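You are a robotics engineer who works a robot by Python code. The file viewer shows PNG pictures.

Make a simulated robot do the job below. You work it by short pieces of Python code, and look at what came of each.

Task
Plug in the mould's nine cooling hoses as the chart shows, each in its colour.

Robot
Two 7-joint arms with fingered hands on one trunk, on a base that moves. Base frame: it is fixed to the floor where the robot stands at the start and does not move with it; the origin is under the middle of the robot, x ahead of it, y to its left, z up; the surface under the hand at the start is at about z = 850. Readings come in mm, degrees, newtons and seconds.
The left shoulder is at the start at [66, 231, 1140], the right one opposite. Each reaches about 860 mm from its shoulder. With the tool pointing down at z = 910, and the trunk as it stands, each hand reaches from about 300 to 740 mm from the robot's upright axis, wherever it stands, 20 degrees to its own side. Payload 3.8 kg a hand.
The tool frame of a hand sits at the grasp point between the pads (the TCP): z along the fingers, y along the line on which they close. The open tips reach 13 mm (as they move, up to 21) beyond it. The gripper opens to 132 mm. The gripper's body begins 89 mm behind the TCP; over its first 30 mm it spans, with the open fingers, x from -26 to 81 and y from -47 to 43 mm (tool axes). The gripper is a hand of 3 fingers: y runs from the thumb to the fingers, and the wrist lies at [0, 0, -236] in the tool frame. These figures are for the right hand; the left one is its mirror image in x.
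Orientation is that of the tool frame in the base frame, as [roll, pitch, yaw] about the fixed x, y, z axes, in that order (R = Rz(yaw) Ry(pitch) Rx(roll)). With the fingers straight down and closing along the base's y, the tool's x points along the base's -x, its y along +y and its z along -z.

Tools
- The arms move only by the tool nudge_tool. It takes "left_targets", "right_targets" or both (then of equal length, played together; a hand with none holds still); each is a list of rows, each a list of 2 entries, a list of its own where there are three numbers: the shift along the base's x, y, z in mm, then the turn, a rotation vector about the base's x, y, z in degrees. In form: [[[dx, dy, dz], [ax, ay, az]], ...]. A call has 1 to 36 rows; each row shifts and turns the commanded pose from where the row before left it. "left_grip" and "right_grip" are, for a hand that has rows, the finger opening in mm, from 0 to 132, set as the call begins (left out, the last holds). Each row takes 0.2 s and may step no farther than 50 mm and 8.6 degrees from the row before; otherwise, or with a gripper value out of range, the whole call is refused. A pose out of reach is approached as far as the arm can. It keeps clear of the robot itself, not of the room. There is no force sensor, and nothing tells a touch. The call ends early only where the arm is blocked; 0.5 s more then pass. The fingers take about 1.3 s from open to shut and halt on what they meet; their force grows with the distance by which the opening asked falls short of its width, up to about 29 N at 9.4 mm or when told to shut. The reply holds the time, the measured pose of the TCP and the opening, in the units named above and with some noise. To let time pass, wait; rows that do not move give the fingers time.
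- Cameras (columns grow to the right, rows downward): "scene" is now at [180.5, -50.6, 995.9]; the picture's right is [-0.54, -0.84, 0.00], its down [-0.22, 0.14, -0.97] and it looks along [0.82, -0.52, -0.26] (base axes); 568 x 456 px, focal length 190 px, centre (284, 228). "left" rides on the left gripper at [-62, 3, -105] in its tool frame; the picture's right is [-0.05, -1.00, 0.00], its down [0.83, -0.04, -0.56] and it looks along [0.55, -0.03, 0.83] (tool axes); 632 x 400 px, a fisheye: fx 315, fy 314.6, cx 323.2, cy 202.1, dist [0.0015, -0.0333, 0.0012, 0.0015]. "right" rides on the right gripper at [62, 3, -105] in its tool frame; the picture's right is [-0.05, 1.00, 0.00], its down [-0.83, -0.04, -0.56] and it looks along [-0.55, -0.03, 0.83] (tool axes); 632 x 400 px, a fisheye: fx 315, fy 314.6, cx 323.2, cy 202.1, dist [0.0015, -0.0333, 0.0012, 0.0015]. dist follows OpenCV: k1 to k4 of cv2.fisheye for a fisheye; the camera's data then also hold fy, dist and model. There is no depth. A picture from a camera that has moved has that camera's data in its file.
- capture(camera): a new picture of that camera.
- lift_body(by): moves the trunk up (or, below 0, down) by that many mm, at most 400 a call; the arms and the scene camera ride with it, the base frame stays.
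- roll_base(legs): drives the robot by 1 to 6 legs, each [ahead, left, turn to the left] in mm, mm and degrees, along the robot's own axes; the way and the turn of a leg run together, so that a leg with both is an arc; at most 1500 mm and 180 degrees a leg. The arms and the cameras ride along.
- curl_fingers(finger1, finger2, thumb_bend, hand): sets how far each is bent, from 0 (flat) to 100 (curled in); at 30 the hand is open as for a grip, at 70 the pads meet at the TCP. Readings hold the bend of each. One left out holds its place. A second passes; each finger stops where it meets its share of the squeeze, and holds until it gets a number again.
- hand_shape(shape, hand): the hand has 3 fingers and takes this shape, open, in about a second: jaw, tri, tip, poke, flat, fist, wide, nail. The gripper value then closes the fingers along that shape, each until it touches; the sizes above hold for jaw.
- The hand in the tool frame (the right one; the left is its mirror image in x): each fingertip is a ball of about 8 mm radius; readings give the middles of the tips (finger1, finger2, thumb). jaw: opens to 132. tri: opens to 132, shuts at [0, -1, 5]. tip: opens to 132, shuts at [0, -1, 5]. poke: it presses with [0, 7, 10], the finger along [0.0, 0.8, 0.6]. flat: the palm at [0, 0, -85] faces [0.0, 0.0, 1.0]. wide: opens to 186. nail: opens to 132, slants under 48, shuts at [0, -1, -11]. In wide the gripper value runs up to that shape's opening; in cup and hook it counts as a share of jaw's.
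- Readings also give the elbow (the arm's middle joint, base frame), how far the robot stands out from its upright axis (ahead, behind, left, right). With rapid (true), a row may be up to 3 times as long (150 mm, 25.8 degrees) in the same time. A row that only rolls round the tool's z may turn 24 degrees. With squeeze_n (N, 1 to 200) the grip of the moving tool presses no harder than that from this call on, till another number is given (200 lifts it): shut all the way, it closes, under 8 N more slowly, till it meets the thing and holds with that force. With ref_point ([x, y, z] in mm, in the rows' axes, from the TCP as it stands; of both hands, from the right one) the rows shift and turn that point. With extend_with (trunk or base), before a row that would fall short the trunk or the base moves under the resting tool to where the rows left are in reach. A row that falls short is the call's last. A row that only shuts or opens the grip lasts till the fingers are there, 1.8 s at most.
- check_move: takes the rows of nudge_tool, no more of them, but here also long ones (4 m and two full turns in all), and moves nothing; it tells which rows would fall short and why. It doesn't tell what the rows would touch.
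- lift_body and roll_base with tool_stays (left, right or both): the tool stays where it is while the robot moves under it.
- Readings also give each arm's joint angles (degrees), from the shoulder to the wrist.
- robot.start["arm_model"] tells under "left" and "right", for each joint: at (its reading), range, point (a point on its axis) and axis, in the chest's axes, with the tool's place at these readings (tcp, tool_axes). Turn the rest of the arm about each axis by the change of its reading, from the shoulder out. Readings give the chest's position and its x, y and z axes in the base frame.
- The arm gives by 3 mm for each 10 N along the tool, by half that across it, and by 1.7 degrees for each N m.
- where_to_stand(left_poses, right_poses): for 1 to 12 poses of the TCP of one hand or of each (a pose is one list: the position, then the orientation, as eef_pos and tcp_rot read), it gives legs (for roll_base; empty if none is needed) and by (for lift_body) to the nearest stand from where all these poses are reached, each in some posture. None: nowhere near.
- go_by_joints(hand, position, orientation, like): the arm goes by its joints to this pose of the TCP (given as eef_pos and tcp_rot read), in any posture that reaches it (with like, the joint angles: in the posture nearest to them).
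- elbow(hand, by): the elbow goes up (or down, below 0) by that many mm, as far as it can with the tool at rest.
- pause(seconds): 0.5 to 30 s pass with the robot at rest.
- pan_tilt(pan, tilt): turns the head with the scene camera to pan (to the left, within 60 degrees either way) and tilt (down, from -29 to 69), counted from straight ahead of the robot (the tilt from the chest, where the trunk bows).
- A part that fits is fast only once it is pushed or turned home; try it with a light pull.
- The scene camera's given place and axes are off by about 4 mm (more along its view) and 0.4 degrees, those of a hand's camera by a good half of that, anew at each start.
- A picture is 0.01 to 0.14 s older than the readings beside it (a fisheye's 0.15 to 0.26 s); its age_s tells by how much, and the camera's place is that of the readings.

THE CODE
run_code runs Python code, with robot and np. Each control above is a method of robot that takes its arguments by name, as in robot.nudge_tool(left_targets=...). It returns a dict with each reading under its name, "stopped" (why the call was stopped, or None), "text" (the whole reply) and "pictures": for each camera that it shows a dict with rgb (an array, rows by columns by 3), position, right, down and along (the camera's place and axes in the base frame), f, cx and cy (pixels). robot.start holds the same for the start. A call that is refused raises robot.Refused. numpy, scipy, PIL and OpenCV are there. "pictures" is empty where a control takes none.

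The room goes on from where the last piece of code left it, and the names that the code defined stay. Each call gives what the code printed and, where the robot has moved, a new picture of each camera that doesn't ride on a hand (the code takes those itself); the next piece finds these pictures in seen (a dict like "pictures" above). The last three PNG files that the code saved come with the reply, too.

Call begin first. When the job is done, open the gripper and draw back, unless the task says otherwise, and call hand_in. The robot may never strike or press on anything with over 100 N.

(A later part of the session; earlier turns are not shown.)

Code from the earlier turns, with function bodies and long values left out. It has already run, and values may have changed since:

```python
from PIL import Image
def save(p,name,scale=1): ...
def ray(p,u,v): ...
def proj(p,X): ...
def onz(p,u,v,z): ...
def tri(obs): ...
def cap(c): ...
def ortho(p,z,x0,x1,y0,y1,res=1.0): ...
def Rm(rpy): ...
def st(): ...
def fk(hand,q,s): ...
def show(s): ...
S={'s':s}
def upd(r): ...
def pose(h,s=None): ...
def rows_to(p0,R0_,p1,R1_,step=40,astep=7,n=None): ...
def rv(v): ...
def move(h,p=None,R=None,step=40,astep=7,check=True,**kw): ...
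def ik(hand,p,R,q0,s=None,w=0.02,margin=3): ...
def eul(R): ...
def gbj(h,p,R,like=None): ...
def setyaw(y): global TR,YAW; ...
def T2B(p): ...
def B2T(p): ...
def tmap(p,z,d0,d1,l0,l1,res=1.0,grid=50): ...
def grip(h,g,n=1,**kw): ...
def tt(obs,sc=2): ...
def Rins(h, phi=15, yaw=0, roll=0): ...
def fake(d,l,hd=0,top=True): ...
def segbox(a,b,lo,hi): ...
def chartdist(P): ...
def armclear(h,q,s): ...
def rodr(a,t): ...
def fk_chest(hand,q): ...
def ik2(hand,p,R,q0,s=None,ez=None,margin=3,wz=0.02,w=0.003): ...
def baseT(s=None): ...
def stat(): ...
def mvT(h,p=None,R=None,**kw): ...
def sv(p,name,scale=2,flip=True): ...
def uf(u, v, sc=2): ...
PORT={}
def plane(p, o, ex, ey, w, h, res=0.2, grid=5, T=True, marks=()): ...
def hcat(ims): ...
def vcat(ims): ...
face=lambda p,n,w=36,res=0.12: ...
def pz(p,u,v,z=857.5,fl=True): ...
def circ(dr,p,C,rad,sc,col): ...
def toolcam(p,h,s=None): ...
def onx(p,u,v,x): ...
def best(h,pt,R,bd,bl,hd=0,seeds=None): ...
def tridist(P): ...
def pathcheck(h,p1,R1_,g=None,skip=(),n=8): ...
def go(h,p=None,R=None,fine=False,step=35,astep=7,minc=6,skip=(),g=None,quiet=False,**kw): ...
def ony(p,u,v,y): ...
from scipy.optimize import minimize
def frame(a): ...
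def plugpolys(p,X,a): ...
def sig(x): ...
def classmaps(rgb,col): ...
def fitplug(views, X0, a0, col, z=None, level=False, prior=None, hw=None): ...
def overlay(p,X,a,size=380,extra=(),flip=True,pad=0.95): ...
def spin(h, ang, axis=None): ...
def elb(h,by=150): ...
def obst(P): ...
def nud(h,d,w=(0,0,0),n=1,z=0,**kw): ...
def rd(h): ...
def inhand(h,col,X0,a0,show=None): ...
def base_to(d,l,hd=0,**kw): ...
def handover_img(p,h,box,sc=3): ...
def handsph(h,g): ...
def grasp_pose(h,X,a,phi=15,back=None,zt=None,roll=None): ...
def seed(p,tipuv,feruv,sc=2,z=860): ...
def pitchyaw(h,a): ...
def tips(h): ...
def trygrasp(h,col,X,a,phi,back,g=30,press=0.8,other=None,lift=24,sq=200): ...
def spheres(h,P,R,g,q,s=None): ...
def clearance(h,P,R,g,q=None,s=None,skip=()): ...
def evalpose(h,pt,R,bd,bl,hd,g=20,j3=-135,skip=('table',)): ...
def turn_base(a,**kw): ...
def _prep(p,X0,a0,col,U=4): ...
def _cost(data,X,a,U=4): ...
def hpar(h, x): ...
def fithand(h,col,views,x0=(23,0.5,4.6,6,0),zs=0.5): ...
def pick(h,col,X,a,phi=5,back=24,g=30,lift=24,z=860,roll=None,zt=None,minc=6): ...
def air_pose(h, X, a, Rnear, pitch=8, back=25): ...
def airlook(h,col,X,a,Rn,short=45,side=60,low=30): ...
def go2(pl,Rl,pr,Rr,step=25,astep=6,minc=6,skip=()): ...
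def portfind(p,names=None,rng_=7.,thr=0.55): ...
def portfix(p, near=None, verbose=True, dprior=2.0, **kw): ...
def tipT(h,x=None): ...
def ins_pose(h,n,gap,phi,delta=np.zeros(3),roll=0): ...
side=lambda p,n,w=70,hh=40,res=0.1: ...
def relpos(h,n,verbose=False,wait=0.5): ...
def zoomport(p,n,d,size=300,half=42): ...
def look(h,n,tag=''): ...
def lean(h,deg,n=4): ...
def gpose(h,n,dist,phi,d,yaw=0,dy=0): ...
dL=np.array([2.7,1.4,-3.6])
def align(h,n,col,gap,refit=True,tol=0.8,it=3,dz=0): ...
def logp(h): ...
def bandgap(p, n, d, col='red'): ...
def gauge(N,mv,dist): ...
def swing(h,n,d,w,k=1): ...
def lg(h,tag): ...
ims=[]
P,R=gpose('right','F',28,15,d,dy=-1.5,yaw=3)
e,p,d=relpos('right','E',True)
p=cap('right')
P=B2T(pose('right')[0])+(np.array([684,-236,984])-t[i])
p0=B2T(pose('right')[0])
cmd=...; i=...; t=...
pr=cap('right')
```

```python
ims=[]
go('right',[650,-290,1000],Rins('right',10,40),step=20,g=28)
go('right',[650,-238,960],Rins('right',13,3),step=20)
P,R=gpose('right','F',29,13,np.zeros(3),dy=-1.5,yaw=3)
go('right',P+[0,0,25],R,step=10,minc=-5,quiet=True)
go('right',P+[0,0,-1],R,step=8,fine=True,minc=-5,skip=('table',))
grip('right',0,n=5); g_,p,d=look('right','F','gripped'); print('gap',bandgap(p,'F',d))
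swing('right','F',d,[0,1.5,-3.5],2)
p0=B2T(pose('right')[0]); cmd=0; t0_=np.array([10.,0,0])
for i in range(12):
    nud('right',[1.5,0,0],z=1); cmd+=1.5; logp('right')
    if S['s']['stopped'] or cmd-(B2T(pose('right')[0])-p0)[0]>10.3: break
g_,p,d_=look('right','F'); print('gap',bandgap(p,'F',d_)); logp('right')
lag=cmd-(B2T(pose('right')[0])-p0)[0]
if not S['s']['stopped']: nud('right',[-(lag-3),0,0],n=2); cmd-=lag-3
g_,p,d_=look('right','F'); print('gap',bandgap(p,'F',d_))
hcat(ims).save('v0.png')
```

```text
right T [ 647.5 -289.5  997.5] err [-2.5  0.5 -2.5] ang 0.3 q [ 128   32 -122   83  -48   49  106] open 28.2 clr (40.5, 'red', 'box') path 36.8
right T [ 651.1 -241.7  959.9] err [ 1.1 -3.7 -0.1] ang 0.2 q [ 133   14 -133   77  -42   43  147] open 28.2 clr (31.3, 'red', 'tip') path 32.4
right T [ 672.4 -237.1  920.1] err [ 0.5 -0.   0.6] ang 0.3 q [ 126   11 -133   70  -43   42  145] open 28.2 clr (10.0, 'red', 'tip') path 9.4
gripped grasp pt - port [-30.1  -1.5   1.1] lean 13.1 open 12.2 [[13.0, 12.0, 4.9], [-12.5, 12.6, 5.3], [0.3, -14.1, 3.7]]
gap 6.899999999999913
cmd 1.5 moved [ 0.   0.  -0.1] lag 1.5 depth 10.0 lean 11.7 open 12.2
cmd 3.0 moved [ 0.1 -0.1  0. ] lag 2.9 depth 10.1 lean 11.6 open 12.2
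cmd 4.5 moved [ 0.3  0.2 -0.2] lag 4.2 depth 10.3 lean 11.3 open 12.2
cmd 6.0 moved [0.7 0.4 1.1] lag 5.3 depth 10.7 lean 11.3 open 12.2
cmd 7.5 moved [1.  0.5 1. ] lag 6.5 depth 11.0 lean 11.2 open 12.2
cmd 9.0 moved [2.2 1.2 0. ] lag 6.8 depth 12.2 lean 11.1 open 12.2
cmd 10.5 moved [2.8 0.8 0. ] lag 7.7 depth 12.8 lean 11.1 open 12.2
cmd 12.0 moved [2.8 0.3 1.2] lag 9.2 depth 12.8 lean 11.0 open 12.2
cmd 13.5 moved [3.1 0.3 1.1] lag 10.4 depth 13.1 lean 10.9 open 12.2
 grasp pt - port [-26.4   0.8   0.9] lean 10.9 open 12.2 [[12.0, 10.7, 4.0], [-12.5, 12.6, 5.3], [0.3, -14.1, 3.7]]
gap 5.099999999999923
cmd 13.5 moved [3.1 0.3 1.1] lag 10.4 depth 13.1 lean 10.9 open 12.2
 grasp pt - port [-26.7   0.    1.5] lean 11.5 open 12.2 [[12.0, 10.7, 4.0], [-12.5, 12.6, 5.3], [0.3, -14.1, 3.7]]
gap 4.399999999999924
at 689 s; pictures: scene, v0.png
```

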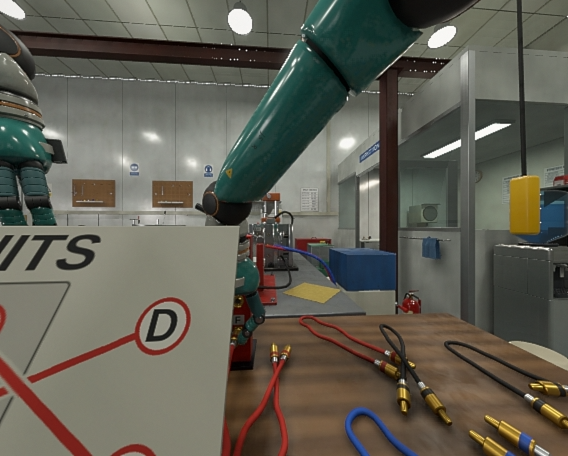

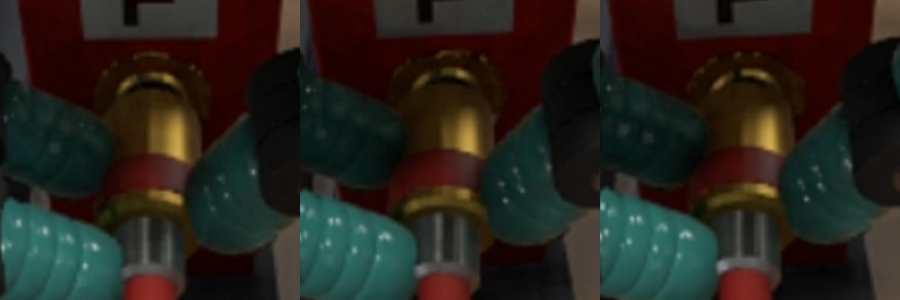

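```python
def steps(h,seq,stopat=None):
    global cmd
    out=[]
    for stp in seq:
        nud(h,[stp,0,0],z=1); cmd+=stp; m=B2T(pose(h)[0])-p0; out.append('%.1f/%.1f'%(m[0],cmd-m[0]))
    print('pos/lag:',' '.join(out))
steps('right',[-1]*11)
g_,p,d_=look('right','F'); print('gap',bandgap(p,'F',d_))
steps('right',[1]*13)
g_,p,d_=look('right','F'); print('gap',bandgap(p,'F',d_))
hcat(ims[-2:]).save('v0.png')
```

```text
pos/lag: 2.8/2.2 2.8/1.2 2.7/0.4 2.4/-0.3 2.5/-1.4 2.4/-2.3 2.4/-3.3 2.3/-4.2 2.1/-5.1 -0.6/-3.3 -2.4/-2.5
 grasp pt - port [-31.6   1.4   4.4] lean 11.9 open 10.3 [[12.0, 12.0, 5.1], [-12.0, 11.6, 3.9], [0.3, -13.6, 4.6]]
gap 6.899999999999913
pos/lag: -2.3/-1.6 -2.7/-0.2 -2.6/0.6 -2.4/1.5 -2.1/2.2 -1.0/2.1 -0.8/2.9 0.2/2.9 2.0/2.1 2.6/2.5 3.4/2.7 3.8/3.3 4.6/3.5
 grasp pt - port [-26.    1.3   3.1] lean 11.4 open 10.8 [[12.0, 12.0, 5.1], [-12.0, 11.6, 3.9], [0.1, -14.1, 4.4]]
gap 7.799999999999912
at 703 s; pictures: scene, v0.png
```

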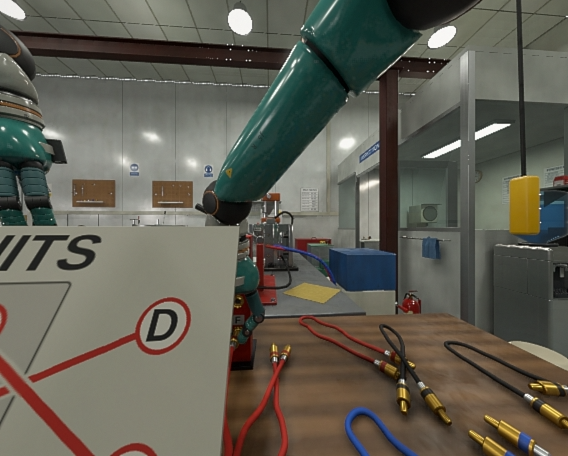

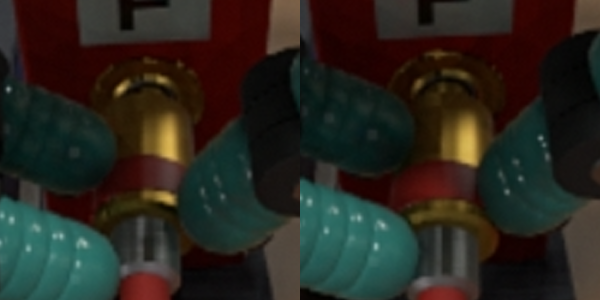

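```python
ims=[]
nud('right',[-3,0,0]); grip('right',26,n=2)
P,R=gpose('right','F',29.5,12,np.zeros(3),dy=-1,yaw=2)
go('right',P+[0,0,-2],R,step=8,fine=True,minc=-5,skip=('table',))
grip('right',0,n=5); g_,p,d=look('right','F','gripped'); print('gap',bandgap(p,'F',d))
swing('right','F',d,[0,1,-2.5],2)
p0=B2T(pose('right')[0]); cmd=0
steps('right',[1.5]*5); g_,p,d=look('right','F','pushed'); print('gap',bandgap(p,'F',d))
nud('right',[-5.5,0,0],n=2); grip('right',26,n=2)
P,R=gpose('right','F',72,3,np.zeros(3),dy=-3)
go('right',P+[0,0,-5],R,step=8,fine=True,minc=2,skip=('table',))
go('left',[610,-70,1060],Rins('left',10,-75),step=25,quiet=True)
go('left',[605,-80,990],Rins('left',10,-80),step=25)
e,p,d=relpos('right','F'); print('gap',bandgap(p,'F',d)); pl=cap('left')
im=Image.fromarray(p['rgb'][::-1,::-1][60:330,180:430]).resize((500,540),Image.LANCZOS)
hcat([im,plane(pl,[650,-239,912],[1,0,0],[0,0,1],120,80,0.17,10)]).save('v0.png'); print(tips('right'))
```

```text
right T [ 671.7 -236.4  918.8] err [0.2 0.2 0.3] ang 0.4 q [ 125   11 -133   67  -42   45  144] open 25.3 clr (10.2, 'red', 'box') path 5.4
gripped grasp pt - port [-29.3  -0.1  -2. ] lean 11.7 open 13.7 [[11.4, 10.4, 5.5], [-12.0, 12.1, 4.3], [-0.3, -15.6, 2.2]]
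gap 6.699999999999918
pos/lag: 0.1/1.4 0.3/2.7 1.8/2.7 1.8/4.2 2.4/5.1
pushed grasp pt - port [-27.1   1.6  -1.1] lean 10.5 open 13.8 [[11.4, 10.4, 5.5], [-12.0, 12.1, 4.3], [-0.3, -15.6, 2.2]]
gap 6.399999999999917
right T [ 629.6 -240.7  915.5] err [-0.1 -2.2 -0.1] ang 0.2 q [ 125   13 -130   71  -38   50  144] open 25.6 clr (31.5, 'rib', 'cam') path 9.7
left T [604.7 -78.5 991.4] err [-0.3  1.5  1.4] ang 0.5 q [ 117   67 -114  100  -60   58   51] open 30.7 clr (42.1, 'mould', 'mj') path 32.9
gap 6.399999999999917
[[ 617.  -219.3  909.9]
 [ 642.1 -219.8  911.4]
 [ 629.5 -262.5  911.1]]
at 721 s; pictures: scene, v0.png
```

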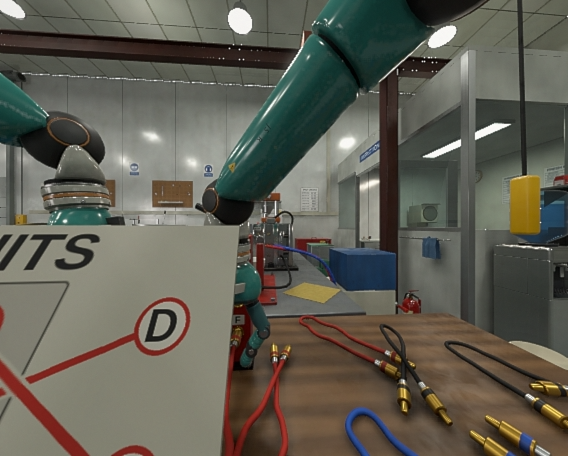

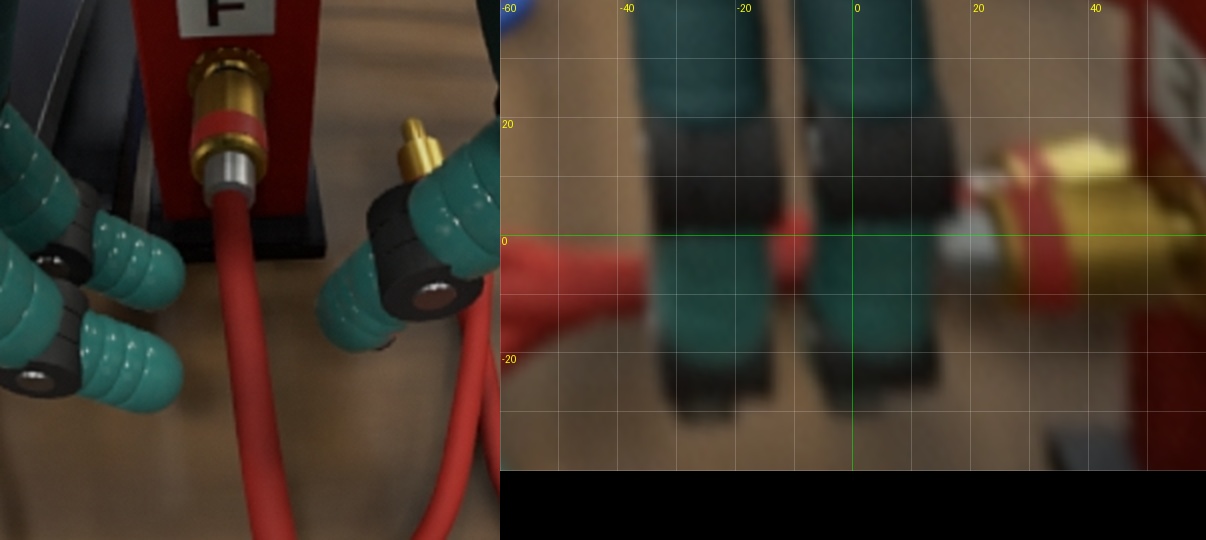

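```python
ims=[]
def hz(p): return Image.fromarray(p['rgb'][::-1,::-1][70:290,230:390]).resize((320,440),Image.LANCZOS)
nud('right',[0,0,-1.5],z=1)
grip('right',0,n=6,squeeze_n=4); rd('right')
nud('right',[0,3,5],n=3,z=1)
e,p,d=relpos('right','F'); print('gap',bandgap(p,'F',d),tips('right')); ims.append(hz(p))
for i in range(3):
    nud('right',[-4,0,0],n=4,z=1)
    e,p,d=relpos('right','F'); g=bandgap(p,'F',d); print('gap',g,B2T(pose('right')[0]),S['s']['right_opening']); ims.append(hz(p))
    if g>8.5: break
hcat(ims).save('v0.png')
```

```text
right [ 629.7 -240.1  915.7] [-180.0, 3.2, 159.5] open 0.0 [[12.3, 7.9, 7.2], [-11.3, 10.2, 6.7], [-0.5, -13.1, 6.1]]
gap 4.89999999999992 [[ 617.3 -228.   910.4]
 [ 640.8 -225.7  912.2]
 [ 630.1 -249.   912.2]]
gap 4.7999999999999226 [ 630.  -236.5  919.5] 0.0
gap 11.299999999999898 [ 622.5 -235.2  919.8] 0.0
at 728 s; pictures: scene, v0.png
```

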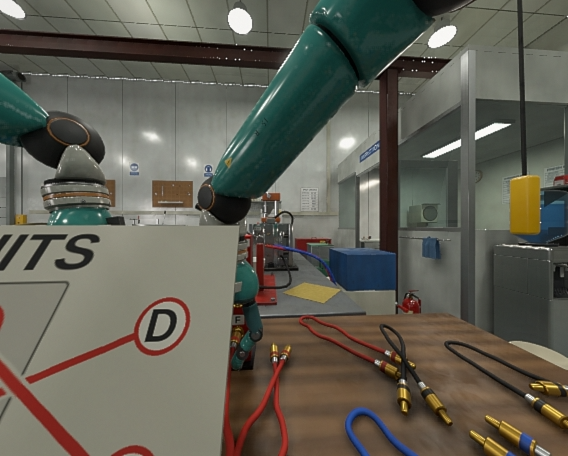

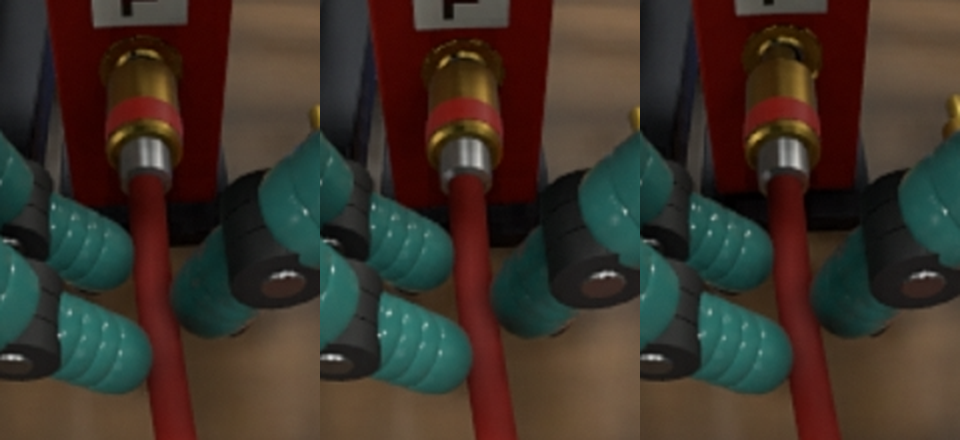

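```python
ims=[]
def gp(tag):
    e,p,d=relpos('right','F'); g=bandgap(p,'F',d); print(tag,'gap %.1f'%g,B2T(pose('right')[0]),np.array(S['s']['right_fingertips'])[:,1]); ims.append(hz(p).resize((200,275))); return g
grip('right',0,n=2,squeeze_n=1); gp('1 N')
nud('right',[9,0,0],n=6,z=1); gp('pushed with 1 N')
grip('right',0,n=2,squeeze_n=4)
nud('right',[5,0,0],n=5,z=1); gp('pushed with 4 N')
hcat(ims).save('v0.png')
```

```text
1 N gap 11.8 [ 622.5 -235.3  919.8] [  7.9  11.6 -12.6]
pushed with 1 N gap -1.4 [ 629.9 -236.4  920.1] [  7.    8.3 -12.9]
pushed with 4 N gap -6.3 [ 633.4 -235.1  918.3] [  4.4   8.3 -12.9]
at 734 s; pictures: scene, v0.png
```

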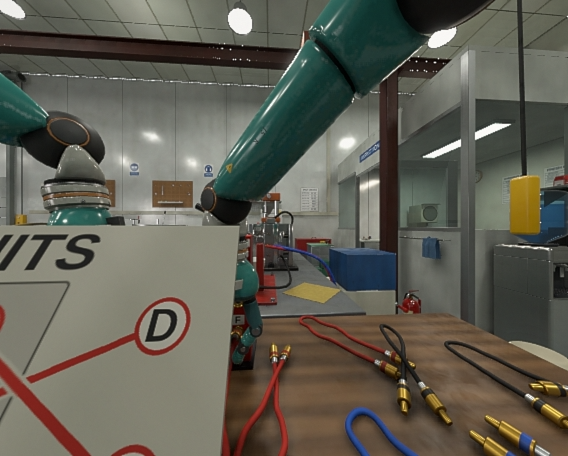

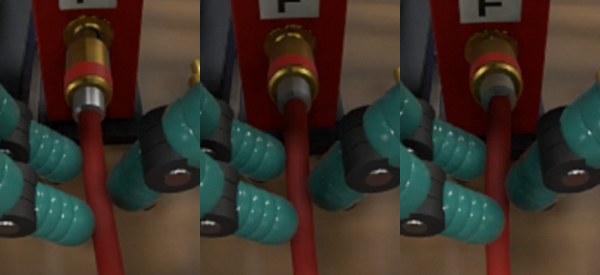

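```python
pl=cap('left'); p=cap('right')
hcat([hz(p),plane(pl,[670,-237,920],[1,0,0],[0,0,1],110,75,0.17,10)]).save('v0.png')
```

```text
at 734 s; pictures: v0.png
```

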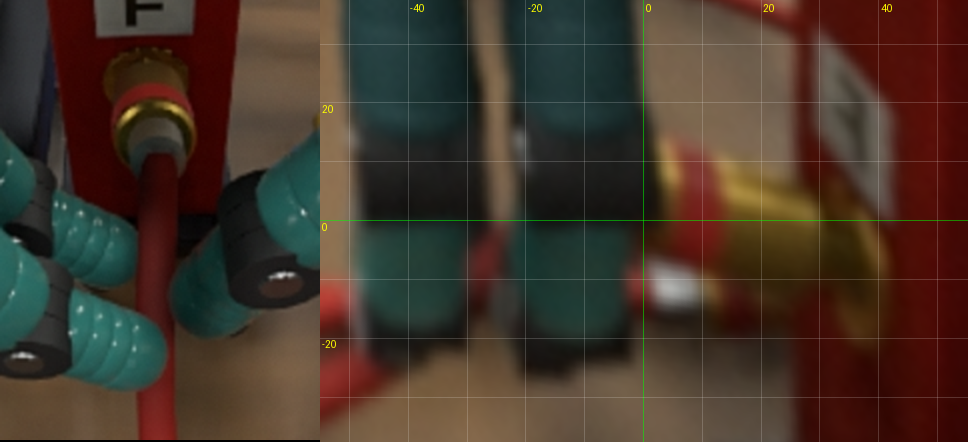

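```python
ims=[]
nud('right',[-3,0,-1],n=3,z=1); gp('eased')
grip('right',26,n=3,squeeze_n=200); gp('released')
pl=cap('left'); p=cap('right')
hcat([hz(p),plane(pl,[670,-237,920],[1,0,0],[0,0,1],110,75,0.17,10)]).save('v0.png')
```

```text
eased gap -5.7 [ 634.3 -234.6  917.8] [  4.4   8.3 -12.9]
released gap 0.3 [ 634.6 -234.7  917.9] [ 21.1  20.6 -22.4]
at 738 s; pictures: scene, v0.png
```

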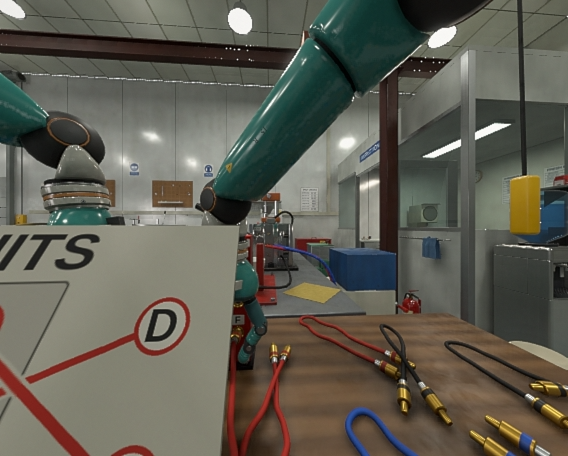

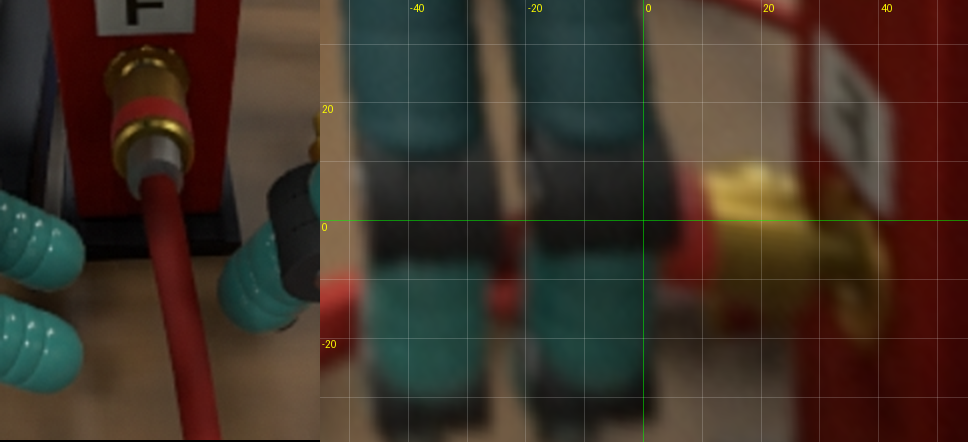

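```python
ims=[]
def fitsock(p,n,d,col,x0=(6,0,0)):
    # gap, yaw (tip to the left), pitch (tip up); the axis runs through the bore 3 mm inside the mouth
    def par(x):
        a=np.array([np.cos(np.radians(x[1]))*np.cos(np.radians(x[2])),np.sin(np.radians(x[1]))*np.cos(np.radians(x[2])),np.sin(np.radians(x[2]))])
        return T2B(PORT[n]+d+[3,0,0]-a*(x[0]+3)),T2B(a)
    x=np.array(x0,float); ps=p if isinstance(p,list) else [p]; data=[_prep(q,*par(x),col) for q in ps]
    for k in [1,0.4]:
        o=minimize(lambda x:_cost(data,*par(x)),x,method='Nelder-Mead',options=dict(initial_simplex=np.vstack([x,x+np.diag([2,4,5])*k]),xatol=0.05,fatol=1e-3,maxfev=200)); x=o.x
    print('in socket: gap %.1f yaw %.1f pitch %.1f'%tuple(x),'f %.1f'%o.fun); return par(x)+(x,)
e,p,d=relpos('right','F'); X,a,x=fitsock(p,'F',d,'red',(8,3,-10)); ims.append(overlay(p,X,a,300))
R=Rins('right',7,x[1]); P=B2T(X-22.5*a)-d-B2T(R@np.array([0,-0.5,4.6])); print(P)
go('right',P+[-3,0,18],R,step=10,minc=-5,quiet=True,skip=('table',))
go('right',P,R,step=6,fine=True,minc=-5,skip=('table',))
grip('right',0,n=5); g_,p,d=look('right','F','gripped')
swing('right','F',d,[0,float(x[2]),float(-x[1])],5); g_,p,d=look('right','F','swung')
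p0=B2T(pose('right')[0]); cmd=0
steps('right',[1.5]*6); g_,p,d=look('right','F','pushed'); print('gap',bandgap(p,'F',d))
hcat(ims).save('v0.png')
```

```text
in socket: gap -0.1 yaw 0.9 pitch -0.7 f -8.3
[ 679.  -235.9  920.9]
Traceback (most recent call last):
  File "code102", line 15, in <module>
    go('right',P,R,step=6,fine=True,minc=-5,skip=('table',))
    ~~^^^^^^^^^^^^^^^^^^^^^^^^^^^^^^^^^^^^^^^^^^^^^^^^^^^^^^
  File "code26", line 51, in go
    if w[0]<minc: raise RuntimeError('too near: %s'%(w,))
                  ^^^^^^^^^^^^^^^^^^^^^^^^^^^^^^^^^^^^^^^
RuntimeError: too near: (-6.4, 'red', 'box', np.float64(1.0))
at 739 s; pictures: scene
```

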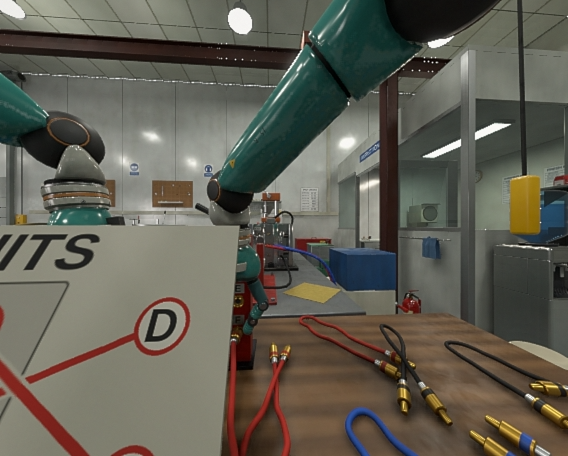

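```python
go('right',[655,-236,960],Rins('right',8,0),step=10,minc=-8,quiet=True)
go('right',[660,-300,1000],Rins('right',10,40),step=20,g=50,quiet=True)
go('right',[672,-335,950],Rins('right',5,85),step=20,minc=3)
upd(robot.pause(seconds=0.7)); pr=cap('right')
hcat([side(pr,'F',70,40,0.11),side(pr,'12',70,40,0.11)]).save('v0.png')
```

```text
right T [ 670.4 -337.7  950.7] err [-1.6 -2.7  0.7] ang 0.2 q [ 114   34 -113   72  -54   61   53] open 49.4 clr (51.5, 'red', 'box') path 34.8
at 745 s; pictures: scene, v0.png
```

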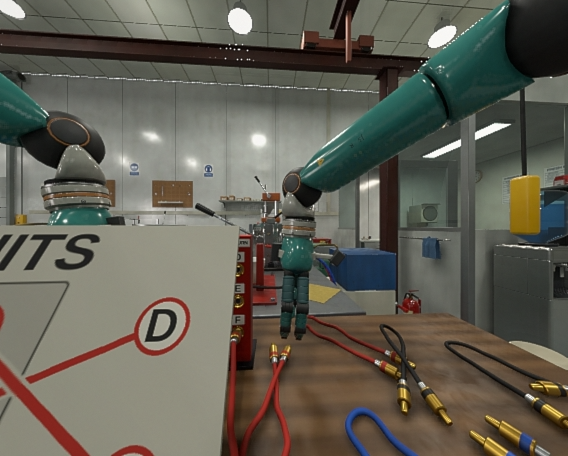

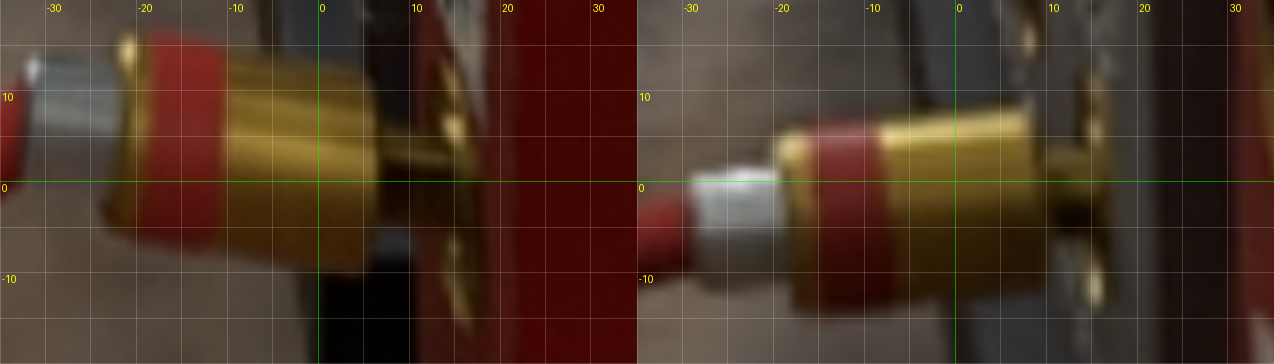

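```python
ims=[]
go('right',[650,-290,1000],Rins('right',10,40),step=20,g=28,quiet=True)
go('right',[650,-238,965],Rins('right',8,2),step=20,quiet=True)
a=np.array([np.cos(np.radians(9)),0.03,-np.sin(np.radians(9))]); G_=PORT['F']+[3,0,0]-a*(3+9.3+21)
R=Rins('right',6,2); P=G_-B2T(R@np.array([0,-0.5,4.6])); print(P)
go('right',P+[-3,0,18],R,step=10,minc=-5,quiet=True,skip=('table',))
go('right',P,R,step=6,fine=True,minc=-5,skip=('table',))
grip('right',0,n=5); g_,p,d=look('right','F','gripped')
swing('right','F',d,[0,-8,-2],5); g_,p,d=look('right','F','swung')
p0=B2T(pose('right')[0]); cmd=0
steps('right',[1.5]*6); g_,p,d=look('right','F','pushed'); print('gap',bandgap(p,'F',d))
hcat(ims).save('v0.png')
```

```text
[ 671.6 -236.5  925.8]
right T [ 672.7 -236.   926.9] err [1.  0.5 1.1] ang 0.2 q [ 120   11 -128   59  -39   55  138] open 28.3 clr (-2.0, 'red', 'box') path -0.9
gripped grasp pt - port [-29.7   0.1   6.5] lean 6.0 open 11.2 [[12.0, 10.6, 4.4], [-12.0, 12.4, 4.9], [0.5, -14.9, 4.4]]
swung grasp pt - port [-31.9  -2.6   1.6] lean 14.3 open 10.9 [[12.0, 10.6, 4.4], [-12.0, 12.4, 4.9], [0.1, -14.6, 3.2]]
pos/lag: 2.1/-0.6 2.3/0.7 2.7/1.8 4.4/1.6 4.7/2.8 5.9/3.1
pushed grasp pt - port [-25.5  -0.    0.7] lean 14.0 open 11.0 [[12.0, 10.6, 4.4], [-12.0, 12.4, 4.9], [0.1, -14.6, 3.2]]
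gap 4.299999999999926
at 761 s; pictures: scene, v0.png
```

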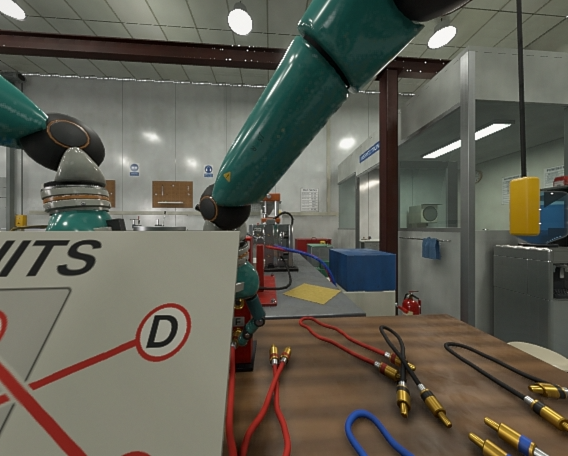

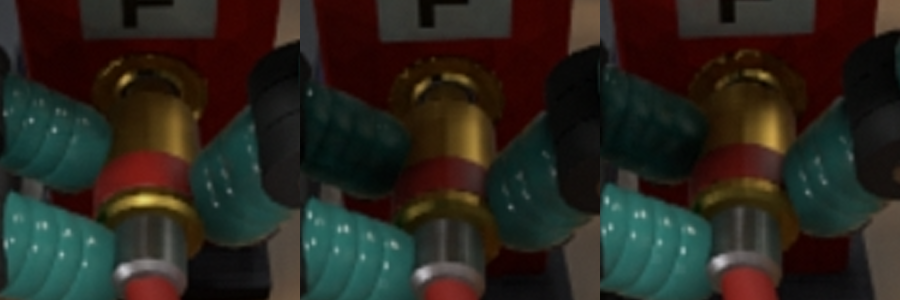

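```python
ims=[]
steps('right',[1.2]*3); g_,p,d=look('right','F','pushed'); print('gap',bandgap(p,'F',d))
lag=cmd-(B2T(pose('right')[0])-p0)[0]
steps('right',[3.8-lag])
def twist(h,n,d,deg,k):
    ref=T2B(PORT[n]+d+[-25,0,0])-pose(h)[0]
    P_,R_=pose(h); Rw=rv(T2B([deg,0,0])); P1=P_+ref-Rw@ref
    w=pathcheck(h,P1,Rw@R_,skip=('table',)); 
    if w[0]<-4: raise RuntimeError(str(w))
    nud(h,[0,0,0],[deg,0,0],n=k,z=1,ref_point=list(map(float,ref)))
    P_,R_=pose(h); print('twist',deg,'grasp',B2T(P_+R_@np.array([0,-0.5,4.6]))-PORT[n]-d,'open',S['s'][h+'_opening'],w)
for i in range(4): twist('right','F',d,10,4)
g_,p,d_=look('right','F','twisted')
hcat(ims).save('v0.png')
```

```text
pos/lag: 6.3/3.9 6.2/5.2 6.7/5.9
pushed grasp pt - port [-25.2   1.2   1.2] lean 13.6 open 11.0 [[12.0, 10.6, 4.4], [-12.0, 12.4, 4.9], [0.1, -14.6, 3.2]]
gap 3.799999999999926
pos/lag: 6.6/3.9
twist 10 grasp [-24.7   0.    1.6] open 10.9 (5.0, 'red', 'tip', np.float64(1.0))
twist 10 grasp [-25.3  -2.1   1.4] open 10.7 (4.5, 'red', 'tip', np.float64(1.0))
twist 10 grasp [-25.1  -1.8   0.5] open 10.7 (5.2, 'red', 'tip', np.float64(1.0))
twist 10 grasp [-23.6  -1.3   1. ] open 10.6 (4.9, 'red', 'tip', np.float64(1.0))
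twisted grasp pt - port [-23.3   1.7   0.4] lean 13.8 open 10.6 [[12.0, 10.6, 4.4], [-12.0, 12.4, 4.9], [0.1, -14.6, 3.2]]
at 769 s; pictures: scene, v0.png
```

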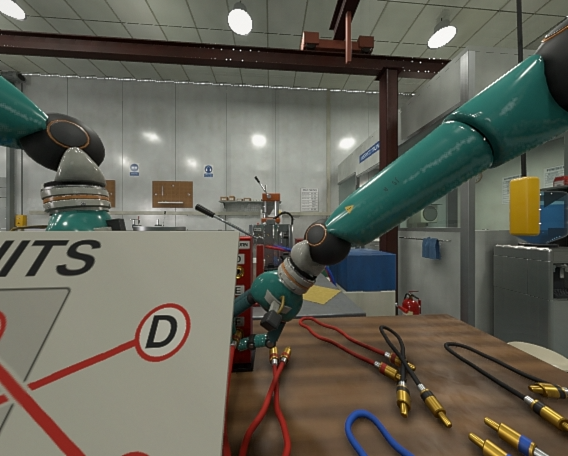

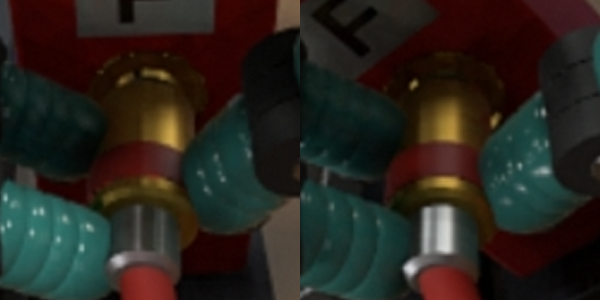

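```python
ims=[]
nud('right',[3,0,0],z=1)
for i in range(3): twist('right','F',d,-10,4)
g_,p,d_=look('right','F','back'); 
nud('right',[2,0,0],z=1)
for i in range(2): twist('right','F',d,10,4)
g_,p,d_=look('right','F','forth'); 
for i in range(3): twist('right','F',d,-10,4)
g_,p,d_=look('right','F','back'); print('gap',bandgap(p,'F',d_))
hcat(ims).save('v0.png')
```

```text
twist -10 grasp [-23.7  -1.2   0.3] open 10.6 (3.3, 'red', 'tip', np.float64(1.0))
twist -10 grasp [-21.9  -1.3   0.8] open 10.6 (3.5, 'red', 'tip', np.float64(1.0))
twist -10 grasp [-21.4  -0.4   2. ] open 10.6 (1.7, 'red', 'tip', np.float64(1.0))
back grasp pt - port [-20.7  -0.1   2.5] lean 13.9 open 10.6 [[12.0, 10.6, 4.4], [-12.0, 12.4, 4.9], [0.1, -14.6, 3.2]]
twist 10 grasp [-19.5  -1.1   1.6] open 10.5 (1.0, 'red', 'tip', np.float64(1.0))
twist 10 grasp [-20.9  -2.6   0.2] open 10.5 (-0.6, 'red', 'tip', np.float64(1.0))
forth grasp pt - port [-19.8  -0.8  -0.1] lean 13.6 open 10.5 [[12.0, 10.6, 4.4], [-12.0, 12.4, 4.9], [0.1, -14.6, 3.2]]
twist -10 grasp [-20.3  -2.9   1.9] open 10.5 (0.8, 'red', 'tip', np.float64(1.0))
twist -10 grasp [-20.3  -1.    1.6] open 10.5 (0.2, 'red', 'tip', np.float64(1.0))
twist -10 grasp [-20.2  -1.7   2.1] open 10.5 (0.1, 'red', 'tip', np.float64(1.0))
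back grasp pt - port [-20.9  -2.2   2.4] lean 13.7 open 10.5 [[12.0, 10.6, 4.4], [-12.0, 12.4, 4.9], [0.1, -14.6, 3.2]]
gap -1.7000000000000526
at 780 s; pictures: scene, v0.png
```

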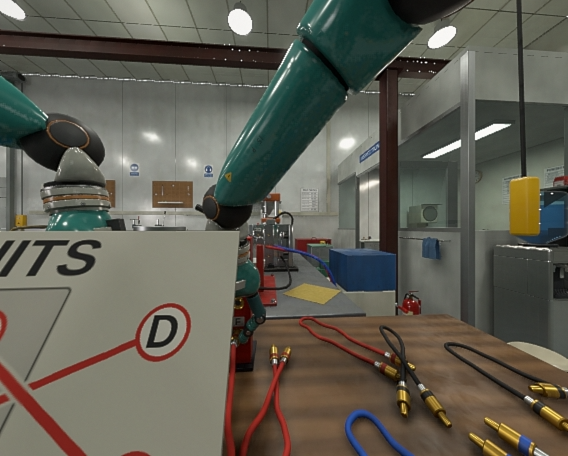

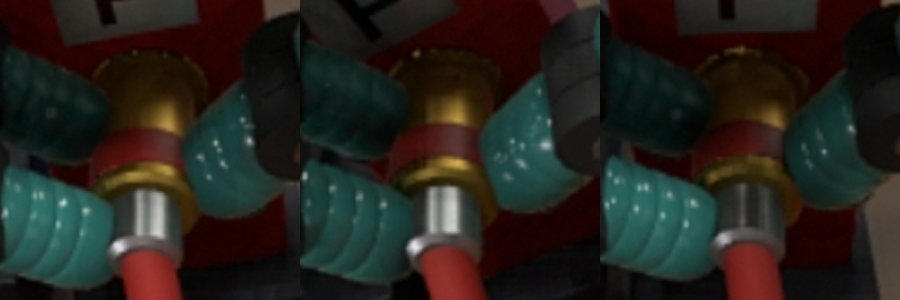

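```python
nud('right',[-3.5,0,0],n=2); grip('right',28,n=2); nud('right',[-22,0,20],n=4)
def sideR(names,z=950,l=-335):
    go('right',[660,l+35,z+50],Rins('right',10,40),step=20,g=50,quiet=True)
    go('right',[672,l,z],Rins('right',5,85),step=20,minc=3,quiet=True)
    upd(robot.pause(seconds=0.7)); pr=cap('right')
    hcat([side(pr,n,70,40,0.11) for n in names]).save('v0.png'); return pr
pr=sideR(['F','12'])
```

```text
at 788 s; pictures: scene, v0.png
```

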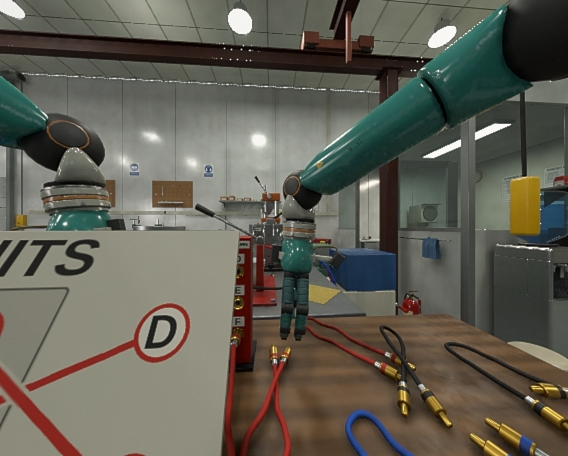

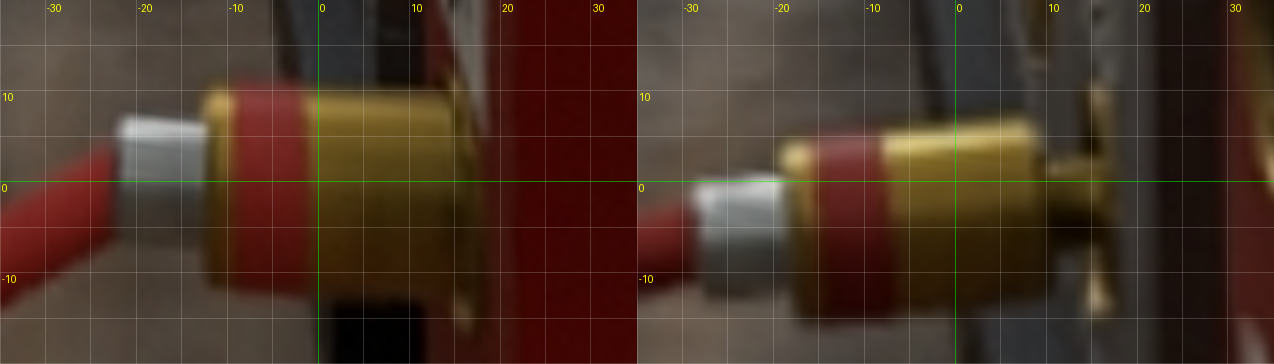

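```python
def gpt(h): 
    P_,R_=pose(h); return B2T(P_+R_@np.array([0,-0.5,4.6]))
def twist(h,n,d,deg,push=0.,fix=(0,0),minc=-4):
    c=PORT[n]+d; ref=T2B([gpt(h)[0],c[1],c[2]])-pose(h)[0]
    P_,R_=pose(h); Rw=rv(T2B([deg,0,0])); P1=P_+ref-Rw@ref
    w=pathcheck(h,P1,Rw@R_,skip=('table',),n=2)
    if w[0]<minc and w[2] not in('tip',): raise RuntimeError(str(w))
    nud(h,[push,fix[0],fix[1]],[deg,0,0],n=max(2,int(abs(deg)/3)),z=1,ref_point=list(map(float,ref)))
def seat(h,n,d,lag=5.,amp=(14,-14),cycles=8,col='red',lag0=0.):
    # hand grips the plug, unloaded; push with about 30 N and twist till it creeps no further
    g0=gpt(h); cmdx=g0[0]+lag0; ang=0; hist=[]
    for i in range(6):
        x=gpt(h)[0]; need=x+lag-cmdx
        if need<0.6: break
        s_=min(need,2.5); nud(h,[s_,0,0],z=1); cmdx+=s_
    hist.append(gpt(h)[0]); log=['pushed %.1f'%(hist[0]-g0[0])]
    for i in range(cycles):
        tgt=amp[i%2]; x=gpt(h)[0]; s_=float(np.clip(x+lag-cmdx,0,3))
        twist(h,n,d,tgt-ang,push=s_); ang=tgt; cmdx+=s_; g=gpt(h); hist.append(g[0])
        log.append('%.1f(%.1f,%.1f)'%(g[0]-g0[0],g[1]-g0[1],g[2]-g0[2]))
        if S['s']['stopped'] or S['s'][h+'_opening']<8: print('TROUBLE',S['s'][h+'_opening']); break
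        if i>=2 and hist[-1]-hist[0]>4 and max(hist[-2:])-max(hist[:-2])<0.4: break
    twist(h,n,d,-ang); x=gpt(h)[0]; log.append('end %.1f lag %.1f'%(x-g0[0],cmdx-x)); print(' '.join(log))
    nud(h,[-(cmdx-x-0.7),0,0],n=2)
    return x-g0[0]
def regrip(h,n,dist,phi=13.5,d=None,dy=0,dz=-1,yaw=0,via=True):
    P,R=gpose(h,n,dist,phi,(np.zeros(3) if h=='right' else dL) if d is None else d,dy=dy,yaw=yaw); P=P+[0,0,dz]
    if via: go(h,P+[-4,0,24],R,step=15,minc=-2,quiet=True,g=26,skip=('table',))
    go(h,P,R,step=7,fine=True,minc=-4,skip=('table',),quiet=True)
    e,p,d=relpos(h,n); g=gpt(h)-PORT[n]-d; er=np.array([-dist,dy,dz])-g
    if np.abs(er).max()>1.0:
        go(h,B2T(pose(h)[0])+er,R,fine=True,minc=-5,skip=('table',),quiet=True)
    grip(h,0,n=5,squeeze_n=200); g_,p,d=look(h,n,'gripped'); return d
ims=[]
go('left',[620,60,1120],Rins('left',10,-40),step=25,quiet=True)
go('right',[640,-290,1010],Rins('right',10,40),step=20,g=26,quiet=True)
go('right',[640,-160,990],Rins('right',12,10),step=20); elb('right')
go('right',[650,-143,960],Rins('right',13,3),step=20); elb('right')
d=regrip('right','12',28,dy=-1.5,dz=-1.5,yaw=3)
swing('right','12',d,[0,1.5,-3],2)
seat('right','12',d); g_,p,d_=look('right','12','seated'); print('gap',bandgap(p,'12',d_))
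hcat(ims).save('v0.png')
```

```text
right T [ 639.1 -160.5  990.8] err [-0.9 -0.5  0.8] ang 0.4 q [ 130    7 -124   62  -40   54  140] open 26.1 clr (34.4, 'top', 'box') path 32.5
right elbow [ 413.  -374.4 1346.8] q [ 134    5 -130   63  -33   52  136] None
right T [ 648.8 -141.6  958.9] err [-1.2  1.4 -1.1] ang 0.1 q [ 129   -2 -132   53  -32   54  144] open 26.1 clr (28.4, 'top', 'box') path 27.1
right elbow [ 411.6 -348.9 1304.1] q [ 129   -2 -132   53  -32   53  144] None
gripped grasp pt - port [-26.9  -0.1   0.4] lean 13.8 open 12.3 [[12.2, 8.8, 4.9], [-12.2, 10.0, 5.5], [0.1, -15.8, 3.2]]
Traceback (most recent call last):
  File "code108", line 42, in <module>
    seat('right','12',d); g_,p,d_=look('right','12','seated'); print('gap',bandgap(p,'12',d_))
    ~~~~^^^^^^^^^^^^^^^^
  File "code108", line 20, in seat
    twist(h,n,d,tgt-ang,push=s_); ang=tgt; cmdx+=s_; g=gpt(h); hist.append(g[0])
    ~~~~~^^^^^^^^^^^^^^^^^^^^^^^
  File "code108", line 8, in twist
    if w[0]<minc and w[2] not in('tip',): raise RuntimeError(str(w))
                                          ^^^^^^^^^^^^^^^^^^^^^^^^^^
RuntimeError: (-6.6, 'chart', 'fore', np.float64(1.0))
at 806 s; pictures: scene
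```

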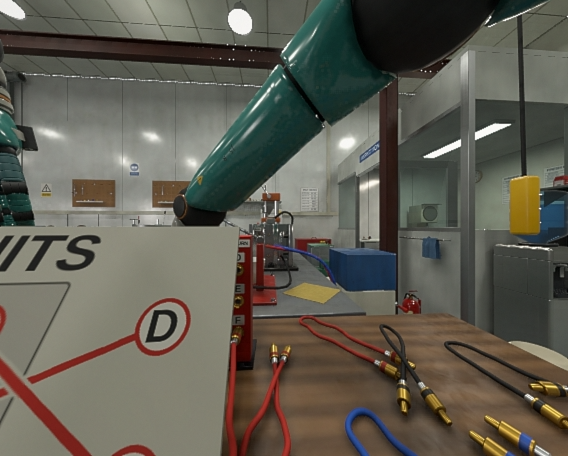

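```python
print(gpt('right')-PORT['12']-d,clearance('right',*pose('right'),12,S['s']['right_joint angles'],S['s'],('table',))[:3])
seat('right','12',d,amp=(-12,14),lag0=4.5)
g_,p,d_=look('right','12','seated'); print('gap',bandgap(p,'12',d_))
hcat(ims).save('v0.png')
```

```text
[-27.5   0.9   2.4] [(7.3, 'mould', 'tip'), (21.6, 'top', 'neck'), (29.7, 'red', 'mj')]
pushed 0.0 1.3(1.7,-1.0) 2.2(-0.5,-1.4) 2.8(0.3,0.1) 4.3(-0.3,-0.0) 4.5(1.9,0.8) 7.1(0.1,-1.1) 7.3(1.3,-0.1) 7.1(-1.6,2.3) end 7.2 lag 5.1
seated grasp pt - port [-21.8   2.3   2.7] lean 11.8 open 13.2 [[12.2, 7.6, 4.1], [-11.6, 11.2, 4.5], [0.4, -15.6, 2.2]]
gap -6.039613253960852e-14
at 823 s; pictures: scene, v0.png
```

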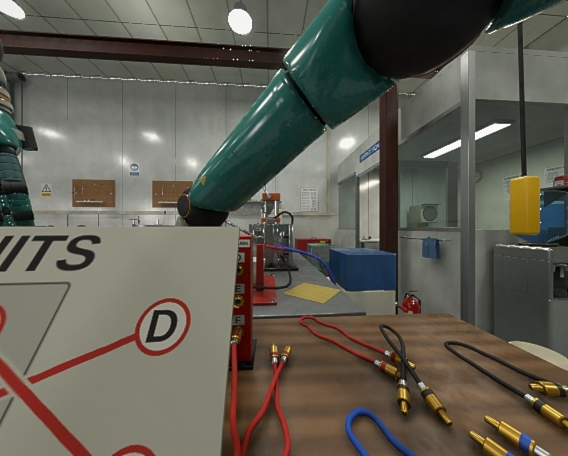

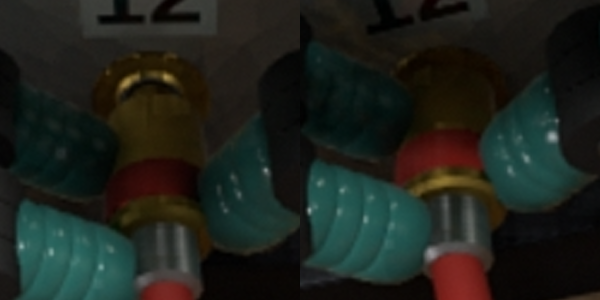

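```python
p0=B2T(pose('right')[0]); cmd=0.7
steps('right',[-1.2]*4); steps('right',[2,2,2,-2])
grip('right',28,n=2); nud('right',[-22,-5,22],n=4)
go('right',[645,-190,1000],Rins('right',10,10),step=20,quiet=True)
pr=sideR(['F','12'])
```

```text
pos/lag: -0.0/-0.5 -0.1/-1.6 -0.3/-2.6 -0.4/-3.7
pos/lag: -0.3/-1.8 -0.3/0.2 -0.1/2.0 -0.2/0.1
at 835 s; pictures: scene, v0.png
```

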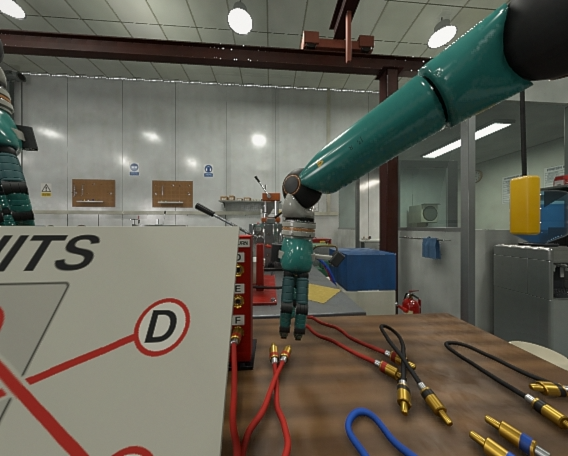

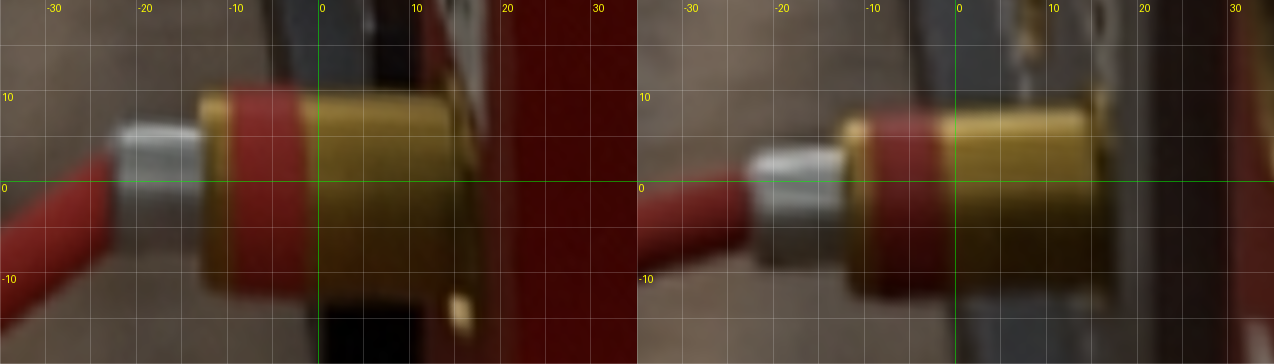

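```python
go('left',[620,40,1230],Rins('left',15,-40),step=30,quiet=True)
go('right',[650,-420,1100],Rins('right',5,120),step=30,quiet=True)
base_to(130,-420); stat()
go('right',[640,-530,1020],Rins('right',0,165),step=30,g=40)
upd(robot.pause(seconds=0.5)); p1=cap('right'); sv(p1,'r.png',1.5)
robot.pan_tilt(pan=-20,tilt=25); save(cap('scene'),'s.png',1.5)
```

```text
base [ 124.2 -418.7    0.4] None
t 840.6 base [ 124.2 -418.7    0.4] chest [ 107.8 -416.8 1181.8]
  left [ 616.2  -87.4 1229.3] q [138.6, 78.9, -114.5, 81.5, -53.1, 84.9, 72.8] elbow [ 287.4   41.6 1392.4] open 30.7 clear 318
  right [ 644.6 -547.2 1098.2] q [121.9, 50.6, -105.4, 76.7, -52.2, 80.5, 13.1] elbow [ 420.2 -749.5 1355.1] open 50.1 clear 350
right T [ 639.2 -529.8 1018.9] err [-0.8  0.2 -1.1] ang 0.5 q [ 114   47 -102   83  -65   76  -22] open 39.5 clr (154.1, 'table', 'tip') path 155.0
at 844 s; pictures: scene, r.png, s.png
```

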